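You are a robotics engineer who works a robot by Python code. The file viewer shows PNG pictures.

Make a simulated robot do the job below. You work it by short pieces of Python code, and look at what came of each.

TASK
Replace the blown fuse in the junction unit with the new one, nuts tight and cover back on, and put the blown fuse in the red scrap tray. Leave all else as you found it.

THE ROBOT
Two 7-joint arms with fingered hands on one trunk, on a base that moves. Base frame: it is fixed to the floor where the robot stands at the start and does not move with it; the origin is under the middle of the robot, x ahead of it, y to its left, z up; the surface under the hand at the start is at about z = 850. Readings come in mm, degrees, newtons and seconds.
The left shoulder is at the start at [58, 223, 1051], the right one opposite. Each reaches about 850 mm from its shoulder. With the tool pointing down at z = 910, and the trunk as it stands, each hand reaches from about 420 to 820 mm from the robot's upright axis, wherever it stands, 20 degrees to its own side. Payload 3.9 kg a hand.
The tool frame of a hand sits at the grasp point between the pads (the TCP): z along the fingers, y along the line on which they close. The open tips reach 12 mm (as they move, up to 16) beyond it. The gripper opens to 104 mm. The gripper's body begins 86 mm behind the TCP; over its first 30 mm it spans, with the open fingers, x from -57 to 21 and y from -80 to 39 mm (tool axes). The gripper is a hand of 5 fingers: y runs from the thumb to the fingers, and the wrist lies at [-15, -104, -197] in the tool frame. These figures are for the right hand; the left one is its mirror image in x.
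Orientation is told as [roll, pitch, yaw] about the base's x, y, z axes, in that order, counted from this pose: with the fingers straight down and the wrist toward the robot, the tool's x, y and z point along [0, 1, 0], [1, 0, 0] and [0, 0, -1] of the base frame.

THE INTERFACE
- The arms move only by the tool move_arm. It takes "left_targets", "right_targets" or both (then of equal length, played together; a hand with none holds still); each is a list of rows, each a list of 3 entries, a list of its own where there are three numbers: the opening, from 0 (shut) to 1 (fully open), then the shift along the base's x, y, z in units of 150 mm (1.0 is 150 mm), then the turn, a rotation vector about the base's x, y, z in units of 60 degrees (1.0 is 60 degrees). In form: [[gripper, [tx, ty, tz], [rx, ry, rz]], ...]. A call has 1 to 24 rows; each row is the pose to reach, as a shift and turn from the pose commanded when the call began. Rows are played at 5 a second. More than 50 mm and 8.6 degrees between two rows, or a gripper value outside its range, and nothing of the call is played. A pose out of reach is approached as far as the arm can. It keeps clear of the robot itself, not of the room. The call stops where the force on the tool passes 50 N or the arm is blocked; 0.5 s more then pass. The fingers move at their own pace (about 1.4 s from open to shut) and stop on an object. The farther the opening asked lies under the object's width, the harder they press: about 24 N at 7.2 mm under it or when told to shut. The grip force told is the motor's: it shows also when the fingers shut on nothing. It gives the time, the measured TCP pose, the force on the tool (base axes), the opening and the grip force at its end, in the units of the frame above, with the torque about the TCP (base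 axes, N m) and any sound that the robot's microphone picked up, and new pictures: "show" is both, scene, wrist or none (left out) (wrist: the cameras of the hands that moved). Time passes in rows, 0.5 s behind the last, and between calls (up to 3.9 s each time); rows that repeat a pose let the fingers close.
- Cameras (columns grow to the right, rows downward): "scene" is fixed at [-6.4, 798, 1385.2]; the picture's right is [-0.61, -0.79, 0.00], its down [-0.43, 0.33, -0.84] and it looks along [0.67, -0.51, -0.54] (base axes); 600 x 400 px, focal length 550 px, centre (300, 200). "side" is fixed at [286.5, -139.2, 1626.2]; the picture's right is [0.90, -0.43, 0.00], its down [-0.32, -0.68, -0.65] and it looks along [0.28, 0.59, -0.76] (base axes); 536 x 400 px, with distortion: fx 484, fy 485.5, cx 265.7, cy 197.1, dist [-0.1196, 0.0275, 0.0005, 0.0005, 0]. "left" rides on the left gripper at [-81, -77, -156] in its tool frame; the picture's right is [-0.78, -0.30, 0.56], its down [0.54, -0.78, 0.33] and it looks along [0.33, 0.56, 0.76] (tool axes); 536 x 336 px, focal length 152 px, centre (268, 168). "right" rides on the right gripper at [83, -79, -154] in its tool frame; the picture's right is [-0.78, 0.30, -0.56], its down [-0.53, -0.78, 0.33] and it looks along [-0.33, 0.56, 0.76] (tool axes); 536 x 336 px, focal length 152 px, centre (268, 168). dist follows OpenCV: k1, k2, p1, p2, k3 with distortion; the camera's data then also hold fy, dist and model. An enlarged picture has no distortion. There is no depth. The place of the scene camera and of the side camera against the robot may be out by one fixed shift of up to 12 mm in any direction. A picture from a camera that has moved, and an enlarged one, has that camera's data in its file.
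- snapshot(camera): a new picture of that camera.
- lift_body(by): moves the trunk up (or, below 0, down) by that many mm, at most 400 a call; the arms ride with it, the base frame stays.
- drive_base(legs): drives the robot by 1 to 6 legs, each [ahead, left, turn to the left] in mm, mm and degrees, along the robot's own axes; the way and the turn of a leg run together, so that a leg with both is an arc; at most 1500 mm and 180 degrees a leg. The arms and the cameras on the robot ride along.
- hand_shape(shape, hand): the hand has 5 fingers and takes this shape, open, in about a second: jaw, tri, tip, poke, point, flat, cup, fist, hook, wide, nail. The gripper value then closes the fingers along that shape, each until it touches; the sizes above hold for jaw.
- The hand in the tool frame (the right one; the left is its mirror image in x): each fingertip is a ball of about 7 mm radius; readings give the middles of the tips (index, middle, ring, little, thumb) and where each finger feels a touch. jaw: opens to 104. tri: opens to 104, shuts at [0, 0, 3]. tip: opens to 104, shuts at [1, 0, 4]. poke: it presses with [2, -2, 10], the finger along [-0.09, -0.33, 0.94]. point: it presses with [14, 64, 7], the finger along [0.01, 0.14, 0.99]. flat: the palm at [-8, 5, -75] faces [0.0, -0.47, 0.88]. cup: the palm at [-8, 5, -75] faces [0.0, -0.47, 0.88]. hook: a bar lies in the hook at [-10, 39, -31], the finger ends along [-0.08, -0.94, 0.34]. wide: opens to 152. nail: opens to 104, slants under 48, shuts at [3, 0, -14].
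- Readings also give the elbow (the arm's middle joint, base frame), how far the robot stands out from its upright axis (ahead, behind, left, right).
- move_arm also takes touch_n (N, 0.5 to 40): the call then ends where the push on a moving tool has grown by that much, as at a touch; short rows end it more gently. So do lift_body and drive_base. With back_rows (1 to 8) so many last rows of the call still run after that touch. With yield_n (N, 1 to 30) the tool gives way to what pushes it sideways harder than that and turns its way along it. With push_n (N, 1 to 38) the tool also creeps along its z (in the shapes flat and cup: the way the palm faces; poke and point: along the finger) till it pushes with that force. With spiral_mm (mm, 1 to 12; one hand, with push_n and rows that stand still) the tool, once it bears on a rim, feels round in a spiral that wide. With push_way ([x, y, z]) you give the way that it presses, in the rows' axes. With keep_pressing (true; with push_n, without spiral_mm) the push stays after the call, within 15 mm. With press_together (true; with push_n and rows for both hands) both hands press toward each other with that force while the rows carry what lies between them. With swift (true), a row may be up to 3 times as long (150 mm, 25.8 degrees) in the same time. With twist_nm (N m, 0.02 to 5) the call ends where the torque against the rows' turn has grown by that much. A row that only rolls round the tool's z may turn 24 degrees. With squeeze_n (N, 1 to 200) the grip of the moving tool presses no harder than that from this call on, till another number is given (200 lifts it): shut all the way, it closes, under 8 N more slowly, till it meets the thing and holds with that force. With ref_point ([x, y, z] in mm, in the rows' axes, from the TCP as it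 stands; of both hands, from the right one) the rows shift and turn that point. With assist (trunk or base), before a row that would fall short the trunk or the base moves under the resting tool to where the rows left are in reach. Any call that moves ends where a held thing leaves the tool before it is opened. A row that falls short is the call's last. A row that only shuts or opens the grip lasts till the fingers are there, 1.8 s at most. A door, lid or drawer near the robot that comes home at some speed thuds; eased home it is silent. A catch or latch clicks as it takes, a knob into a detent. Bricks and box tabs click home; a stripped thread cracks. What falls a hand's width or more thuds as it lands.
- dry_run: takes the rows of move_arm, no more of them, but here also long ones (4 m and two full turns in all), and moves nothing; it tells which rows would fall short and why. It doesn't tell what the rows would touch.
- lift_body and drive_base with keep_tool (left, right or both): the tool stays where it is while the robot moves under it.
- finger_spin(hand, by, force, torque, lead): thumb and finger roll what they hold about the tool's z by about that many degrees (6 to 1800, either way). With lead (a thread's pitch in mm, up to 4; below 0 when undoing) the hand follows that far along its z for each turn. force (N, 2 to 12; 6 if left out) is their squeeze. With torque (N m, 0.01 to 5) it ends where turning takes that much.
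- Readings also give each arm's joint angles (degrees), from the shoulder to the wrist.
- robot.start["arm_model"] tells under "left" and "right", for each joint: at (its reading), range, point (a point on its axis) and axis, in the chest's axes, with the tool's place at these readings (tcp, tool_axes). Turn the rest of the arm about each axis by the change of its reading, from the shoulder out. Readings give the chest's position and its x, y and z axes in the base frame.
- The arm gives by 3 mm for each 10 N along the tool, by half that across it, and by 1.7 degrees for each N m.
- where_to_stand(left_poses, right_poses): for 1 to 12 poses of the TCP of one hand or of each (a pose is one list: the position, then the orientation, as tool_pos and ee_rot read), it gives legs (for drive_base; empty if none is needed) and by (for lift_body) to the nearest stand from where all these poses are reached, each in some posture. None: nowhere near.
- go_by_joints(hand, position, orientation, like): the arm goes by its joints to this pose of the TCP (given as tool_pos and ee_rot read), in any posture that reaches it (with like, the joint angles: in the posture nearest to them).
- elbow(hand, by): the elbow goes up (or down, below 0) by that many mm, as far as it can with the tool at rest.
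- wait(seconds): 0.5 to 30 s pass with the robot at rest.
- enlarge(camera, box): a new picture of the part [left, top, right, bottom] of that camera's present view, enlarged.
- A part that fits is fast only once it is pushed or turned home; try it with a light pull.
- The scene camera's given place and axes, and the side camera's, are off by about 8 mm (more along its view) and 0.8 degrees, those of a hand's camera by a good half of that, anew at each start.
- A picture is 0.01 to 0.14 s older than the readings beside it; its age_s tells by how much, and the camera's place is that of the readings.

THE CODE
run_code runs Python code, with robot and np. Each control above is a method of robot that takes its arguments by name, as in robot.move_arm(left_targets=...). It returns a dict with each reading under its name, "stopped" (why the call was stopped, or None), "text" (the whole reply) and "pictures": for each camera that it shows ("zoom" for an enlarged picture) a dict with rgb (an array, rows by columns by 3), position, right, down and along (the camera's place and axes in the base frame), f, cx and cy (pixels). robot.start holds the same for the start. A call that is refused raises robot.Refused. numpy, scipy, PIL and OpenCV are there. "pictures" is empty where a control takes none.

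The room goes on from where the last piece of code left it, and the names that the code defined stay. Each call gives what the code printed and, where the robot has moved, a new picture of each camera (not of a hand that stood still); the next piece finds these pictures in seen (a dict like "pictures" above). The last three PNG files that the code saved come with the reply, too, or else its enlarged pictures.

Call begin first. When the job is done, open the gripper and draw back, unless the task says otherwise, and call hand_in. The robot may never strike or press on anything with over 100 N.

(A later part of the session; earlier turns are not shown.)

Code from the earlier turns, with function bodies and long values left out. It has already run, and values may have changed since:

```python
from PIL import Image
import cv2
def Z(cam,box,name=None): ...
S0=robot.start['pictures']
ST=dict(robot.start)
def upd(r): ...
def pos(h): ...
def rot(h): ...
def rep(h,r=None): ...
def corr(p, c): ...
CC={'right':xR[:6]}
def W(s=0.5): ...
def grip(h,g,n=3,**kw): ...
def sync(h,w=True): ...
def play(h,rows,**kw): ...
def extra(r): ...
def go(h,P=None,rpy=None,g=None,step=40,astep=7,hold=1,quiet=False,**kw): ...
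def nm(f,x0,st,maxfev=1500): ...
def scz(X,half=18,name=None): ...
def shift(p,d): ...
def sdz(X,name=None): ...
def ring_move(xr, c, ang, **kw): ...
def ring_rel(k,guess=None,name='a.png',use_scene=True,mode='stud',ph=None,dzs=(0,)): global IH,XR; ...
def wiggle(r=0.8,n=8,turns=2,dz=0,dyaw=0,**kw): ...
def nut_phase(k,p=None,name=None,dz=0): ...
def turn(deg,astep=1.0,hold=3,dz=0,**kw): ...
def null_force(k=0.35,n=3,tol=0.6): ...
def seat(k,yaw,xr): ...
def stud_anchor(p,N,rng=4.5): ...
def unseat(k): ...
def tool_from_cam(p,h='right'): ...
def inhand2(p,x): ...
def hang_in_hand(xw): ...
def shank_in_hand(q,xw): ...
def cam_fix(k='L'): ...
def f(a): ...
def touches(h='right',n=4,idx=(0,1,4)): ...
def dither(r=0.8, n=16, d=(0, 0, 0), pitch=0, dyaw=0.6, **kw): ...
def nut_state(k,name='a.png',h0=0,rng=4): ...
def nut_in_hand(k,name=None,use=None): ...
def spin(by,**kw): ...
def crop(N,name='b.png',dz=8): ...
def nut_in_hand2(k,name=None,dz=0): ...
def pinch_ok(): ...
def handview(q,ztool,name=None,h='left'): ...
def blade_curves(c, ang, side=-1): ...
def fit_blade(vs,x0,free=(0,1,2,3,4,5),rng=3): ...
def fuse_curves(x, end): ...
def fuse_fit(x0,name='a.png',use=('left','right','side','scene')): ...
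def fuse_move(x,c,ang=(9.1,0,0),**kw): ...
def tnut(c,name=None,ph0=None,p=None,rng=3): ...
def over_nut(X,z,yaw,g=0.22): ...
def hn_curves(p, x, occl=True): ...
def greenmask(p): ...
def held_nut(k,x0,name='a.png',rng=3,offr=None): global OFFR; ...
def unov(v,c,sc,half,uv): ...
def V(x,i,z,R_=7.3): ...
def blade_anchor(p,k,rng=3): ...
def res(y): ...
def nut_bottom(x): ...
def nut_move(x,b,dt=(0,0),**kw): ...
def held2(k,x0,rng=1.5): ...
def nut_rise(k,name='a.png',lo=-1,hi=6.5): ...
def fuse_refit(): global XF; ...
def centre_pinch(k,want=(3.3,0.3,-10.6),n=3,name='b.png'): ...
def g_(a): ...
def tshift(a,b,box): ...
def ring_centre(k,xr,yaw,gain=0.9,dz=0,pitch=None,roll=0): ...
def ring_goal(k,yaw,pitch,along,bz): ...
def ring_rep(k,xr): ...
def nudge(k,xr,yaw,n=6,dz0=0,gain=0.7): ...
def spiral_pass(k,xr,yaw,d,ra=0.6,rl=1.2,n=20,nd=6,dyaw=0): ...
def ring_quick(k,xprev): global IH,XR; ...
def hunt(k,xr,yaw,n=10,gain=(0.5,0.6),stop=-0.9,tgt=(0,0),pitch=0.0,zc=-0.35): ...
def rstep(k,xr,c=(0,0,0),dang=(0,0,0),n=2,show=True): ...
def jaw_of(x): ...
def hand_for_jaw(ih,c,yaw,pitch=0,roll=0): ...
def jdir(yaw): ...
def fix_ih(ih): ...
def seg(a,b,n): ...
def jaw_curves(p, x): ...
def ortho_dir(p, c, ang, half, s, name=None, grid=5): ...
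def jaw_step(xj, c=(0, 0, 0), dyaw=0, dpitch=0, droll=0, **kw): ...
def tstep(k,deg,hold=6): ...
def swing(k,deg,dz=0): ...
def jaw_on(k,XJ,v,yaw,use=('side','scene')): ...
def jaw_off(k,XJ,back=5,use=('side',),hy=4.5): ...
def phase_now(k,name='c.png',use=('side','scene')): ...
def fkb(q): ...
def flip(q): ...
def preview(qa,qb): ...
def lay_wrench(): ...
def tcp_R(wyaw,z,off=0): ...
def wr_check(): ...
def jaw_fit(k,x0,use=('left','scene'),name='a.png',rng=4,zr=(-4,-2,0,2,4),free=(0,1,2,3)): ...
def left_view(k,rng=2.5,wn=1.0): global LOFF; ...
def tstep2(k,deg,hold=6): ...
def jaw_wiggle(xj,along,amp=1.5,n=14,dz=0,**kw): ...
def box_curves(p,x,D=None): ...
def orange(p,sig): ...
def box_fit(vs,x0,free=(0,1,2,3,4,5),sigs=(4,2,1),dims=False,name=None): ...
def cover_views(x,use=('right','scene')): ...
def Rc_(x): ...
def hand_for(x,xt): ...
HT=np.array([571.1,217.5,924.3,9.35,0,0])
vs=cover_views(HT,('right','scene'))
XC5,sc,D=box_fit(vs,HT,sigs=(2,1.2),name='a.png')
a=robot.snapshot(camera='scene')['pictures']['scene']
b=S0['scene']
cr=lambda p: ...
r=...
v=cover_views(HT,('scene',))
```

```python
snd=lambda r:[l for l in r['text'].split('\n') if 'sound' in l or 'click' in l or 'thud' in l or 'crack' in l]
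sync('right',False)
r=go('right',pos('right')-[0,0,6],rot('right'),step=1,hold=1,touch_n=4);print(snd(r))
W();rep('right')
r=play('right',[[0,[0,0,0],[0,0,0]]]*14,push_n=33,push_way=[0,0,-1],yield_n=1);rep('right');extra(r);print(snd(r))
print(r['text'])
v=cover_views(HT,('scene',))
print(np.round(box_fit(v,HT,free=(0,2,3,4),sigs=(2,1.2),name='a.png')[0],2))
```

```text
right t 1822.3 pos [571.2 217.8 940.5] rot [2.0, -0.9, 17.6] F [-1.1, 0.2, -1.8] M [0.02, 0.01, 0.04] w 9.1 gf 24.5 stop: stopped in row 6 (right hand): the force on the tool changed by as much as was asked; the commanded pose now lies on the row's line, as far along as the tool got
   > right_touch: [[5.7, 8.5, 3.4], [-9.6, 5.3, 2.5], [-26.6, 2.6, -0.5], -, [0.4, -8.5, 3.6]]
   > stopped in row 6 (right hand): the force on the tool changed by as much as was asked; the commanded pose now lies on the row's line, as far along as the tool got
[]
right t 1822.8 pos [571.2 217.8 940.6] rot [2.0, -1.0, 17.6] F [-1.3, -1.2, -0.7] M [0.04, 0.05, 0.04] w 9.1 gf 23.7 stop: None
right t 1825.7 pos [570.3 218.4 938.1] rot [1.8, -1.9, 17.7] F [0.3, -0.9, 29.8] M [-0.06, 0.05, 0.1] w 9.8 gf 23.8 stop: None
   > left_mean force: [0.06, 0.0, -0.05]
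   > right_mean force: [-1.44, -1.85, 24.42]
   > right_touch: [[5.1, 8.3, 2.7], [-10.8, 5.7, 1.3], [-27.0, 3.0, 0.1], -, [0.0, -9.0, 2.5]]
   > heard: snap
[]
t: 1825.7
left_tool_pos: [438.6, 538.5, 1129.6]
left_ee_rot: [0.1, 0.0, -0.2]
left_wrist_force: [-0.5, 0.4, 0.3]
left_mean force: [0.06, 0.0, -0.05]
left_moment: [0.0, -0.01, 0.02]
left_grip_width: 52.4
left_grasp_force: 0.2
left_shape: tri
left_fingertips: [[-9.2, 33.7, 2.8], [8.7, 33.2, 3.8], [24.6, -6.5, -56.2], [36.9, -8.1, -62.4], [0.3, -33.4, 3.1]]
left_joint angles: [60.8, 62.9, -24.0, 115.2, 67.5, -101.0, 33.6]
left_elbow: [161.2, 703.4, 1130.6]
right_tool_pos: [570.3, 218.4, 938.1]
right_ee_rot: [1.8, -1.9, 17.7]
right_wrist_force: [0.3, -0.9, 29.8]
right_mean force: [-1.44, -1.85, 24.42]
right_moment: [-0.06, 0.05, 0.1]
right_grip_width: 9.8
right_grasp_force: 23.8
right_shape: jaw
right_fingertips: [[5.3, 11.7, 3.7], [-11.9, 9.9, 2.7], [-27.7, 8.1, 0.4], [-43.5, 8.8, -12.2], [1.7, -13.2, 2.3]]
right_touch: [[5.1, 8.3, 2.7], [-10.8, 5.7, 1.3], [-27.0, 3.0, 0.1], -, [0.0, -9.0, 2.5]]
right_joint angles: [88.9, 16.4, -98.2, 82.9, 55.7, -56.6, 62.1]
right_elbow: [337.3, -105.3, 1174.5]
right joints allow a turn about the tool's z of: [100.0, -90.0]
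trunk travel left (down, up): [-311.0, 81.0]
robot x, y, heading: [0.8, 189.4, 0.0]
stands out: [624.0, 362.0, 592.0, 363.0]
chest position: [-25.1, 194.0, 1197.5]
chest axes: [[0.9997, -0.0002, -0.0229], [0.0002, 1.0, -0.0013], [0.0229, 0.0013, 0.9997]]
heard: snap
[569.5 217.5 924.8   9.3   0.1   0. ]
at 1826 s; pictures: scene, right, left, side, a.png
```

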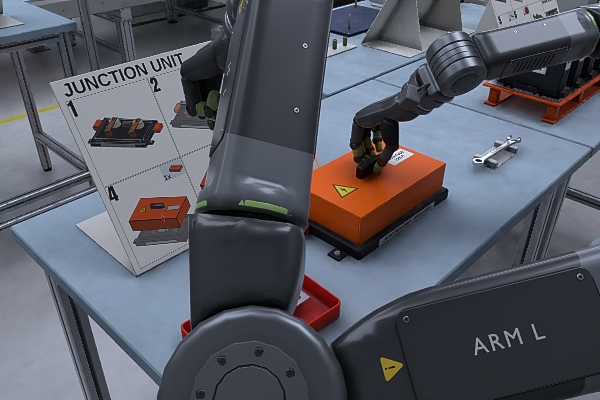

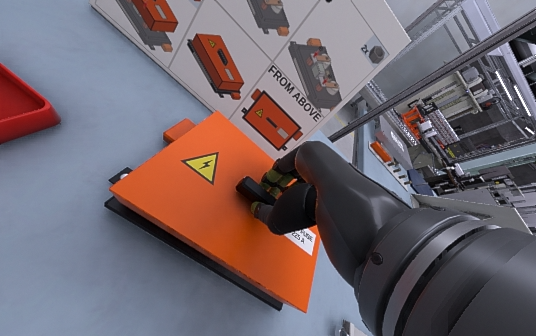

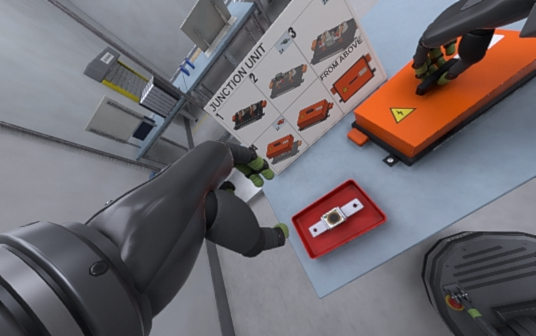

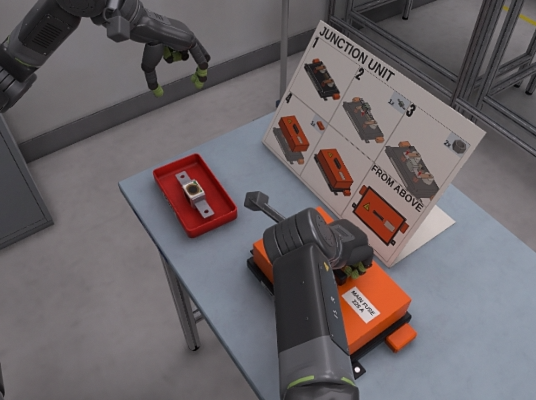

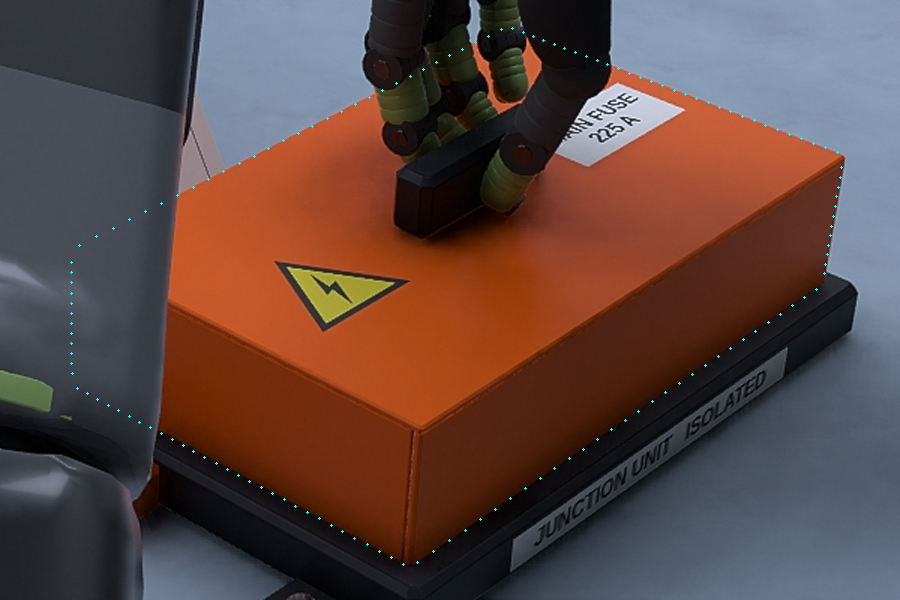

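```python
snd=lambda r:[l for l in r['text'].split('\n') if 'heard' in l]
r=W();F=np.array(r['right_mean force']);print(F,snd(r))
for i in range(16):
    dz=2.0 if F[2]>8 else (1.0 if F[2]>2 else 0.5)
    r=upd(robot.move_arm(right_targets=[[0,[0,0,dz/150],[0,0,0]]]*4))
    F=np.array(r['right_mean force']);print(np.round(pos('right'),1),F,snd(r))
    if F[2]<-4.0 or pos('right')[2]>942:break
r=W();print(r['right_mean force'],snd(r))
v=cover_views(HT,('scene',))
print(np.round(box_fit(v,HT,free=(0,2,3,4),sigs=(2,1.2),name='a.png')[0],2))
```

```text
[-0.1 -0.7 30.8] []
[570.3 218.4 938.2] [ 0.1 -0.8 27.8] []
[570.3 218.4 938.4] [ 0.8 -0.3 24.9] []
[570.2 218.4 938.5] [ 0.7  0.  22.1] []
[569.8 217.6 939.5] [-0.1  1.  18.5] []
[569.7 217.6 939.6] [ 1.   1.7 16.2] []
[569.7 217.5 939.8] [ 1.9  1.8 12.7] []
[569.6 217.5 939.9] [ 1.6  2.1 10.7] []
[569.5 217.1 939.1] [2.9 3.6 7.9] []
[569.5 217.1 939.2] [2.8 3.4 6.6] []
[569.6 216.9 939.3] [3.4 3.  4.3] []
[569.6 216.9 939.3] [3.3 3.3 4.8] []
[569.6 217.  939.4] [2.2 2.5 2. ] []
[569.6 217.  939.5] [2.4 3.  0.6] []
[569.6 217.  939.5] [2.7 2.5 0.4] []
[569.6 217.  939.5] [2.6 2.7 0.5] []
[569.6 216.9 939.6] [ 2.4  2.5 -1.5] []
[3.19, 2.55, -1.63] []
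[569.5 217.5 924.9   9.2   0.1   0. ]
at 1841 s; pictures: scene, left, side, a.png
```

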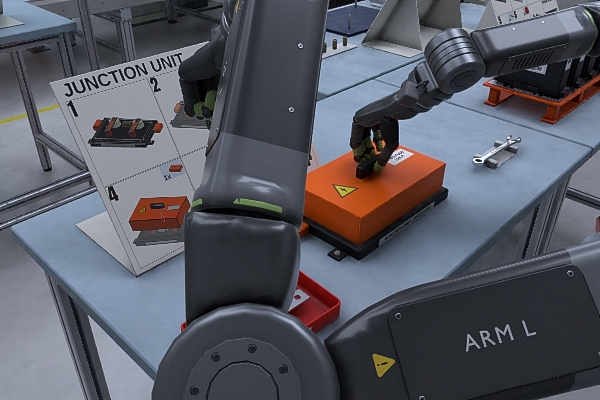

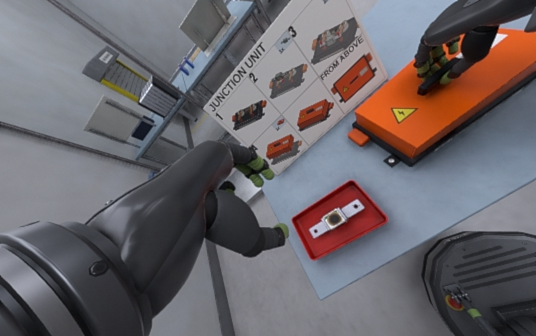

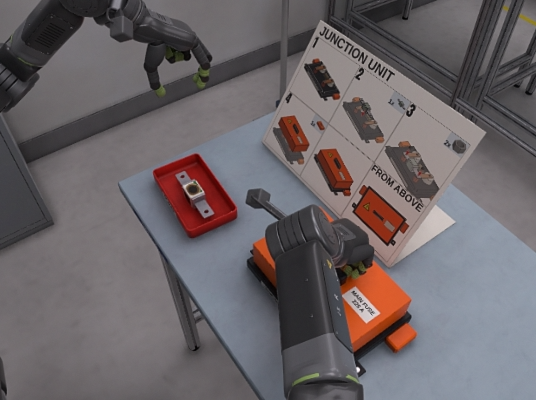

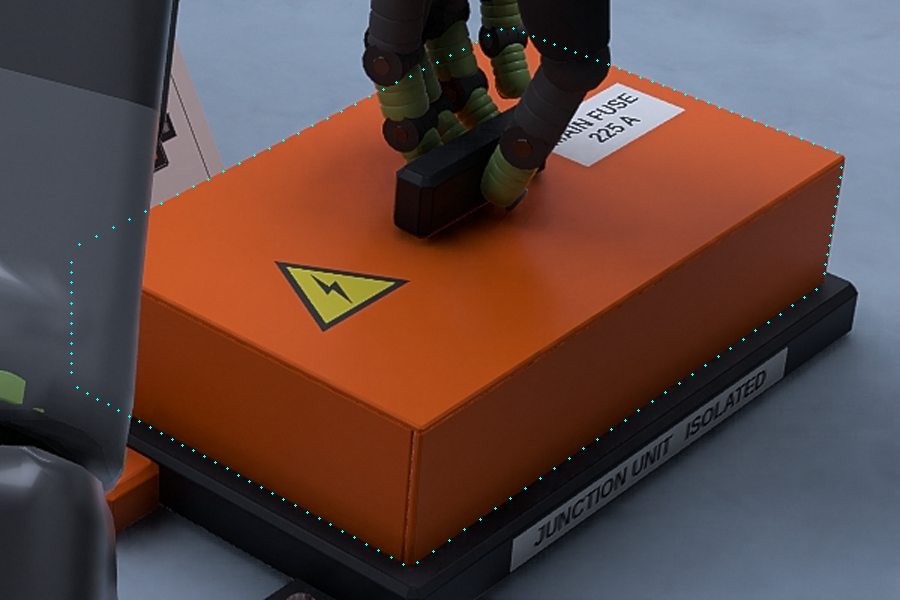

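```python
r=upd(robot.move_arm(right_targets=[[0,[0.6/150,0.6/150,0],[0,0,0]]]*4));print(r['right_mean force'],snd(r))
for i in range(8):
    r=upd(robot.move_arm(right_targets=[[0,[0,0,0.5/150],[0,0,0]]]*5))
    F=np.array(r['right_mean force']);print(np.round(pos('right'),1),F,snd(r))
    if F[2]<-4.2 or pos('right')[2]>942:break
r=W();print(r['right_mean force'],snd(r))
v=cover_views(HT,('scene',))
print(np.round(box_fit(v,HT,free=(0,2,3,4),sigs=(2,1.2),name='a.png')[0],2))
```

```text
[3.16, 3.07, -1.26] []
[569.7 216.9 939.6] [ 2.9  3.  -1. ] []
[568.8 216.4 939.9] [ 3.2  3.2 -2.9] []
[569.  216.5 939.9] [ 1.8  2.3 -2.9] []
[569.  216.5 940. ] [ 1.5  1.7 -4.5] []
[1.0, 2.09, -4.84] []
[569.5 217.5 924.9   9.2   0.1   0. ]
at 1847 s; pictures: scene, side, a.png
```

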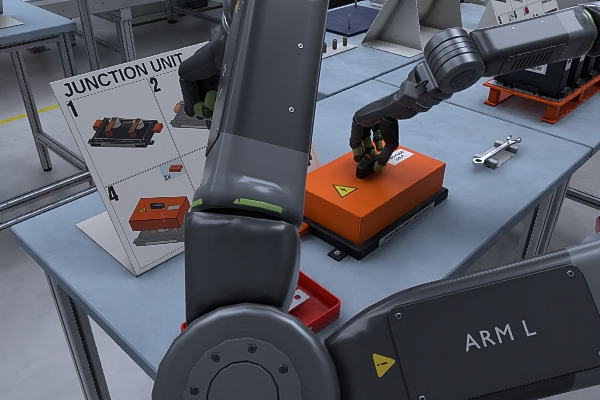

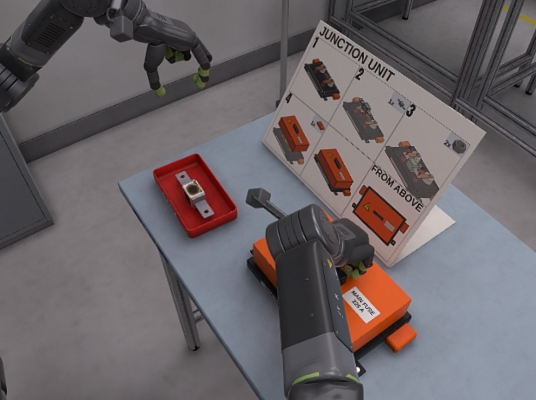

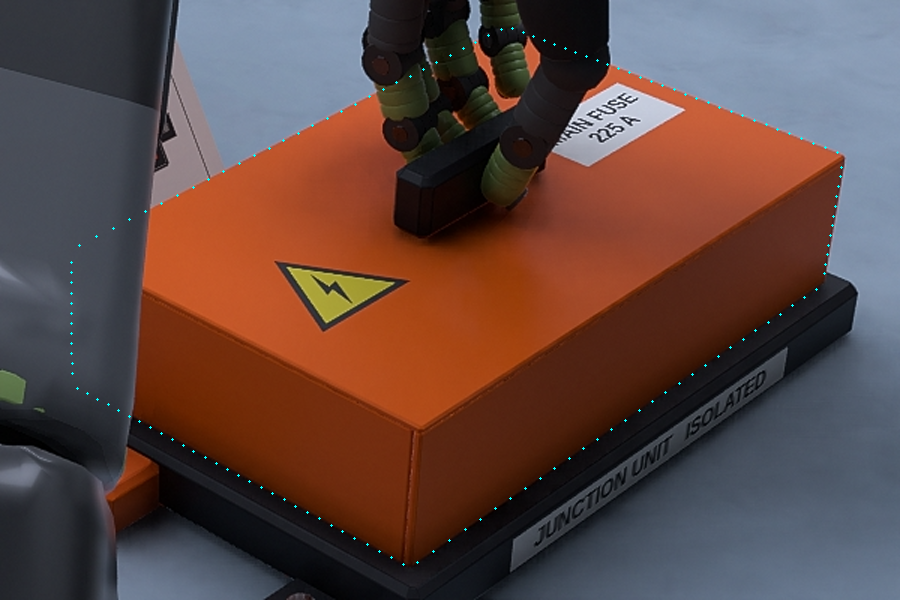

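```python
r=upd(robot.move_arm(right_targets=[[0,[0,0,-1.5/150],[0,0,0]]]*4));print(r['right_mean force'],snd(r))
r=grip('right',0.25,n=3);print(snd(r))
r=grip('right',0.45,n=3);print(snd(r))
r=W();print(r['right_mean force'],r.get('right_touch'))
sync('right',False)
r=go('right',pos('right')+[0,0,25],rot('right'),step=4,touch_n=4);print(snd(r))
r=go('right',[565,215,1060],[0,0,15],step=20);print(snd(r))
```

```text
[2.31, 3.65, -3.71] []
right t 1849.8 pos [568.8 216.1 939.5] rot [1.6, -0.6, 17.7] F [0.0, -0.2, 0.0] M [0.0, -0.02, 0.01] w 26.0 gf 0.2 stop: None
   > left_mean force: [0.08, 0.07, -0.11]
   > right_mean force: [0.41, 1.07, -0.59]
[]
right t 1851.0 pos [568.8 216.2 939.5] rot [1.6, -0.6, 17.7] F [-0.1, 0.9, -0.3] M [0.0, 0.0, 0.0] w 45.9 gf 0.1 stop: None
   > left_mean force: [-0.02, -0.07, 0.22]
   > right_mean force: [0.46, -0.21, -0.14]
[]
[0.31, 0.08, -0.26] None
right t 1853.3 pos [568.4 215.2 964.9] rot [1.6, -0.6, 17.7] F [-0.8, 1.2, -0.1] M [0.01, -0.02, -0.02] w 45.9 gf 0.0 stop: None
[]
right t 1855.0 pos [ 566.   215.  1057.4] rot [-0.4, 0.3, 15.1] F [0.6, -0.4, -0.1] M [0.02, 0.02, 0.0] w 45.9 gf 0.0 stop: None
[]
at 1855 s; pictures: scene, right, side
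```

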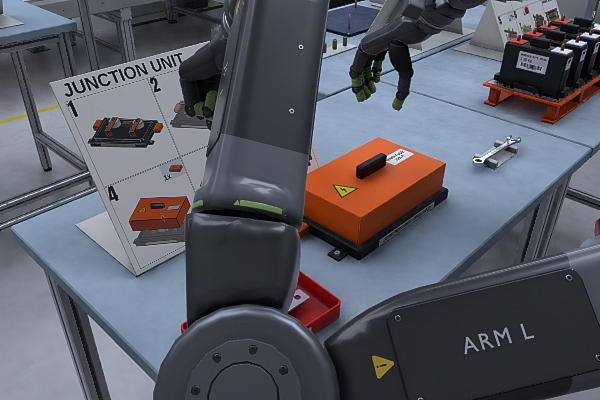

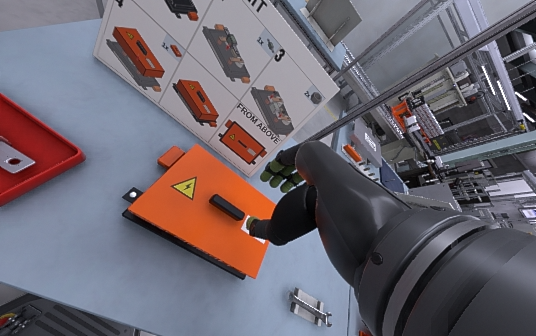

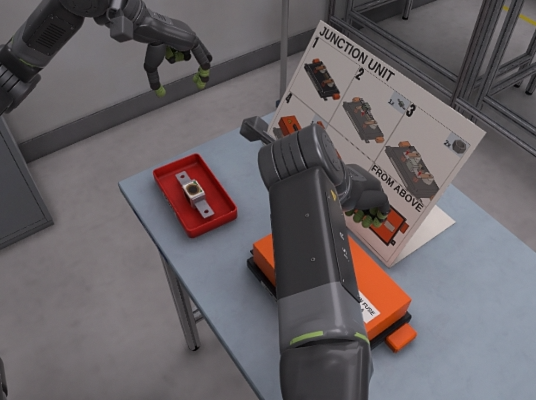

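```python
r=go('right',[600,-130,1100],[0,0,-10],g=1.0,step=30);print(snd(r))
r=grip('left',1.0,n=3);print(snd(r))
W()
a=robot.snapshot(camera='scene')['pictures']['scene'];b=robot.snapshot(camera='side')['pictures']['side']
up=lambda p:cv2.resize(p['rgb'],None,fx=1.5,fy=1.5,interpolation=cv2.INTER_CUBIC)
Image.fromarray(np.hstack([up(S0['scene']),up(a)])).save('a.png')
Image.fromarray(np.hstack([up(S0['side']),up(b)])).save('b.png')
z1=Z('side',[140,145,260,245]);z2=Z('side',[235,205,435,390]);z3=Z('scene',[450,115,540,185])
Image.fromarray(np.hstack([z1['rgb'],z2['rgb'],z3['rgb']]) if z1['rgb'].shape[0]==z2['rgb'].shape[0]==z3['rgb'].shape[0] else np.hstack([cv2.resize(z['rgb'],(536,400)) for z in (z1,z2,z3)])).save('c.png')
```

```text
right t 1858.4 pos [ 601.5 -128.2 1099.7] rot [0.0, 0.2, -9.7] F [0.1, 0.4, -0.5] M [0.03, -0.01, 0.01] w 96.8 gf 0.0 stop: None
[]
left t 1860.6 pos [ 442.3  538.5 1128.6] rot [0.2, 0.3, -0.2] F [0.0, 0.0, 0.8] M [0.0, 0.02, 0.02] w 99.2 gf 0.0 stop: None
   > left_mean force: [0.21, -0.21, 0.04]
   > right_mean force: [-0.04, -0.12, 0.21]
[]
at 1864 s; pictures: scene, right, left, side, a.png, b.png, c.png
```

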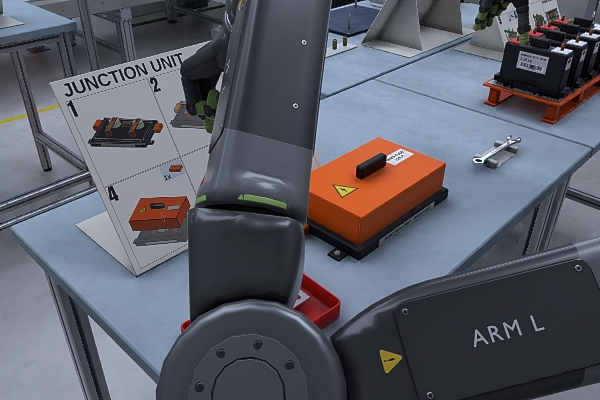

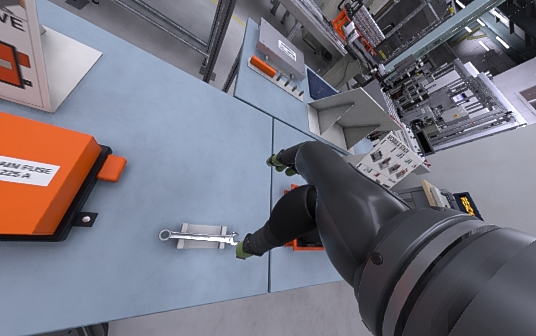

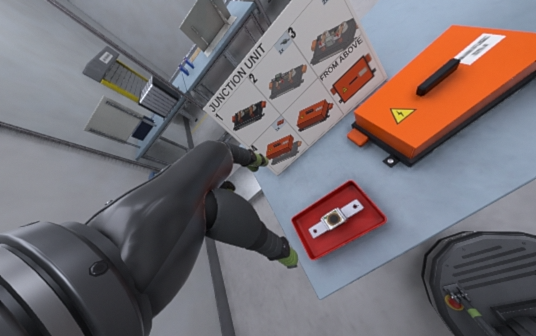

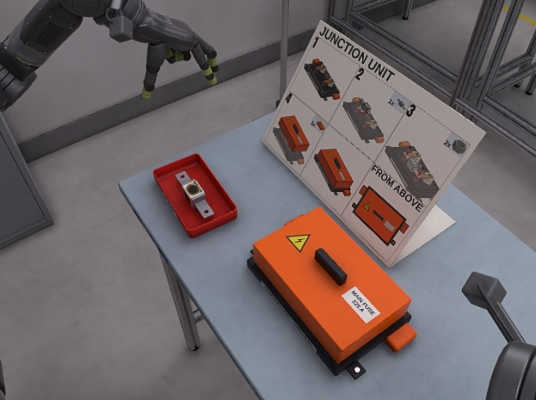

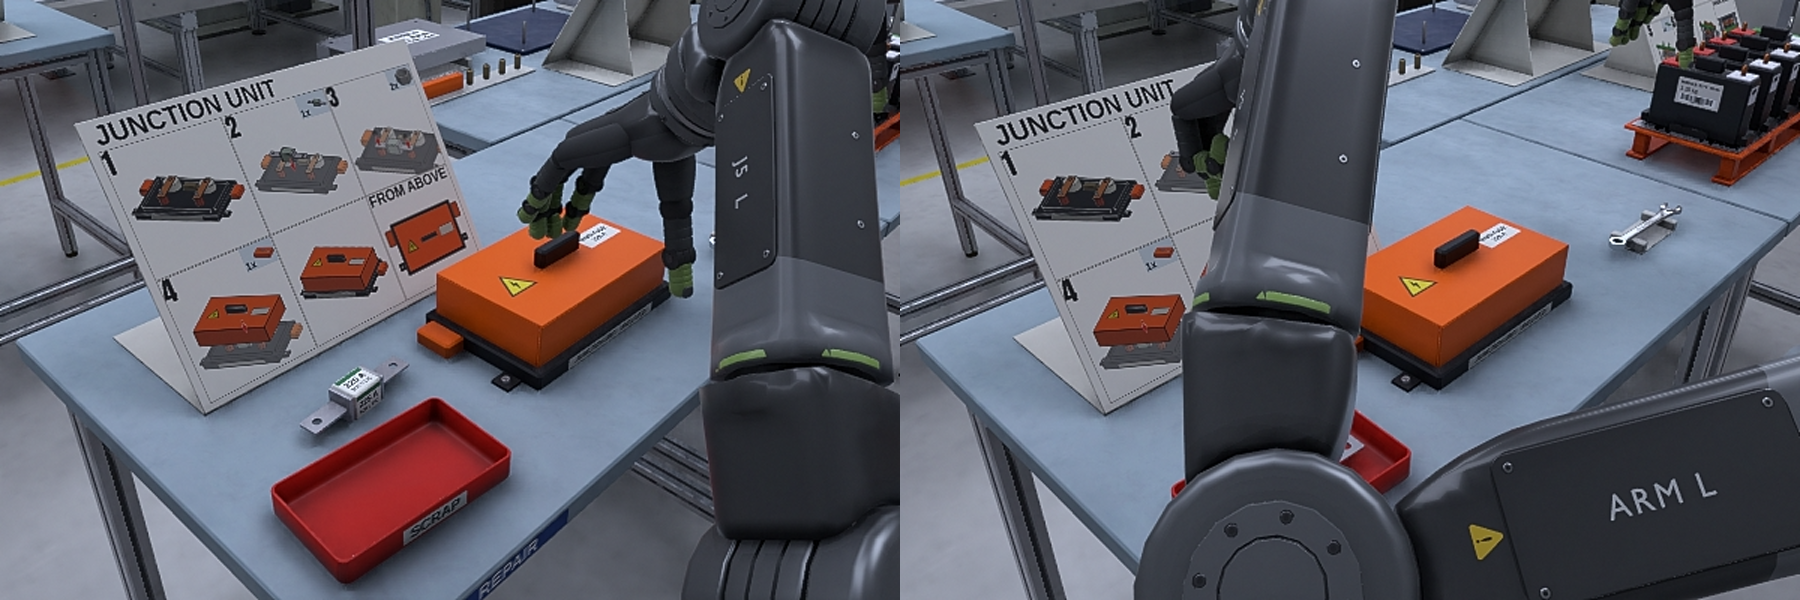

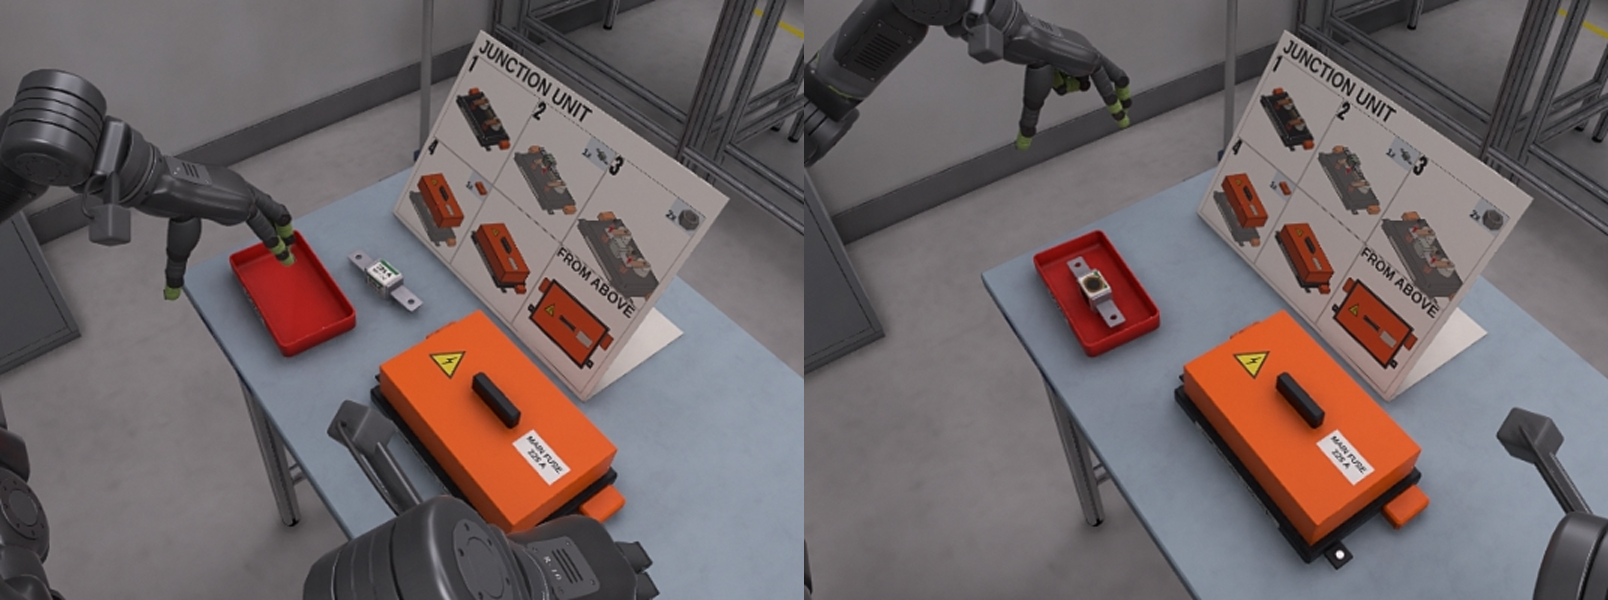

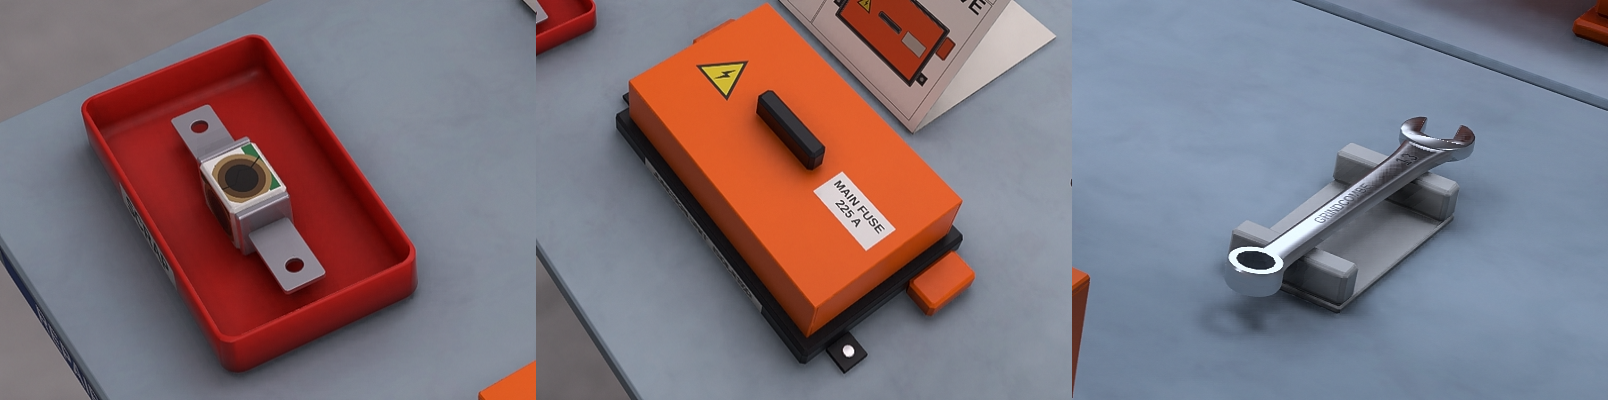

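Request:
hand_in()

```text
Handed in.
```

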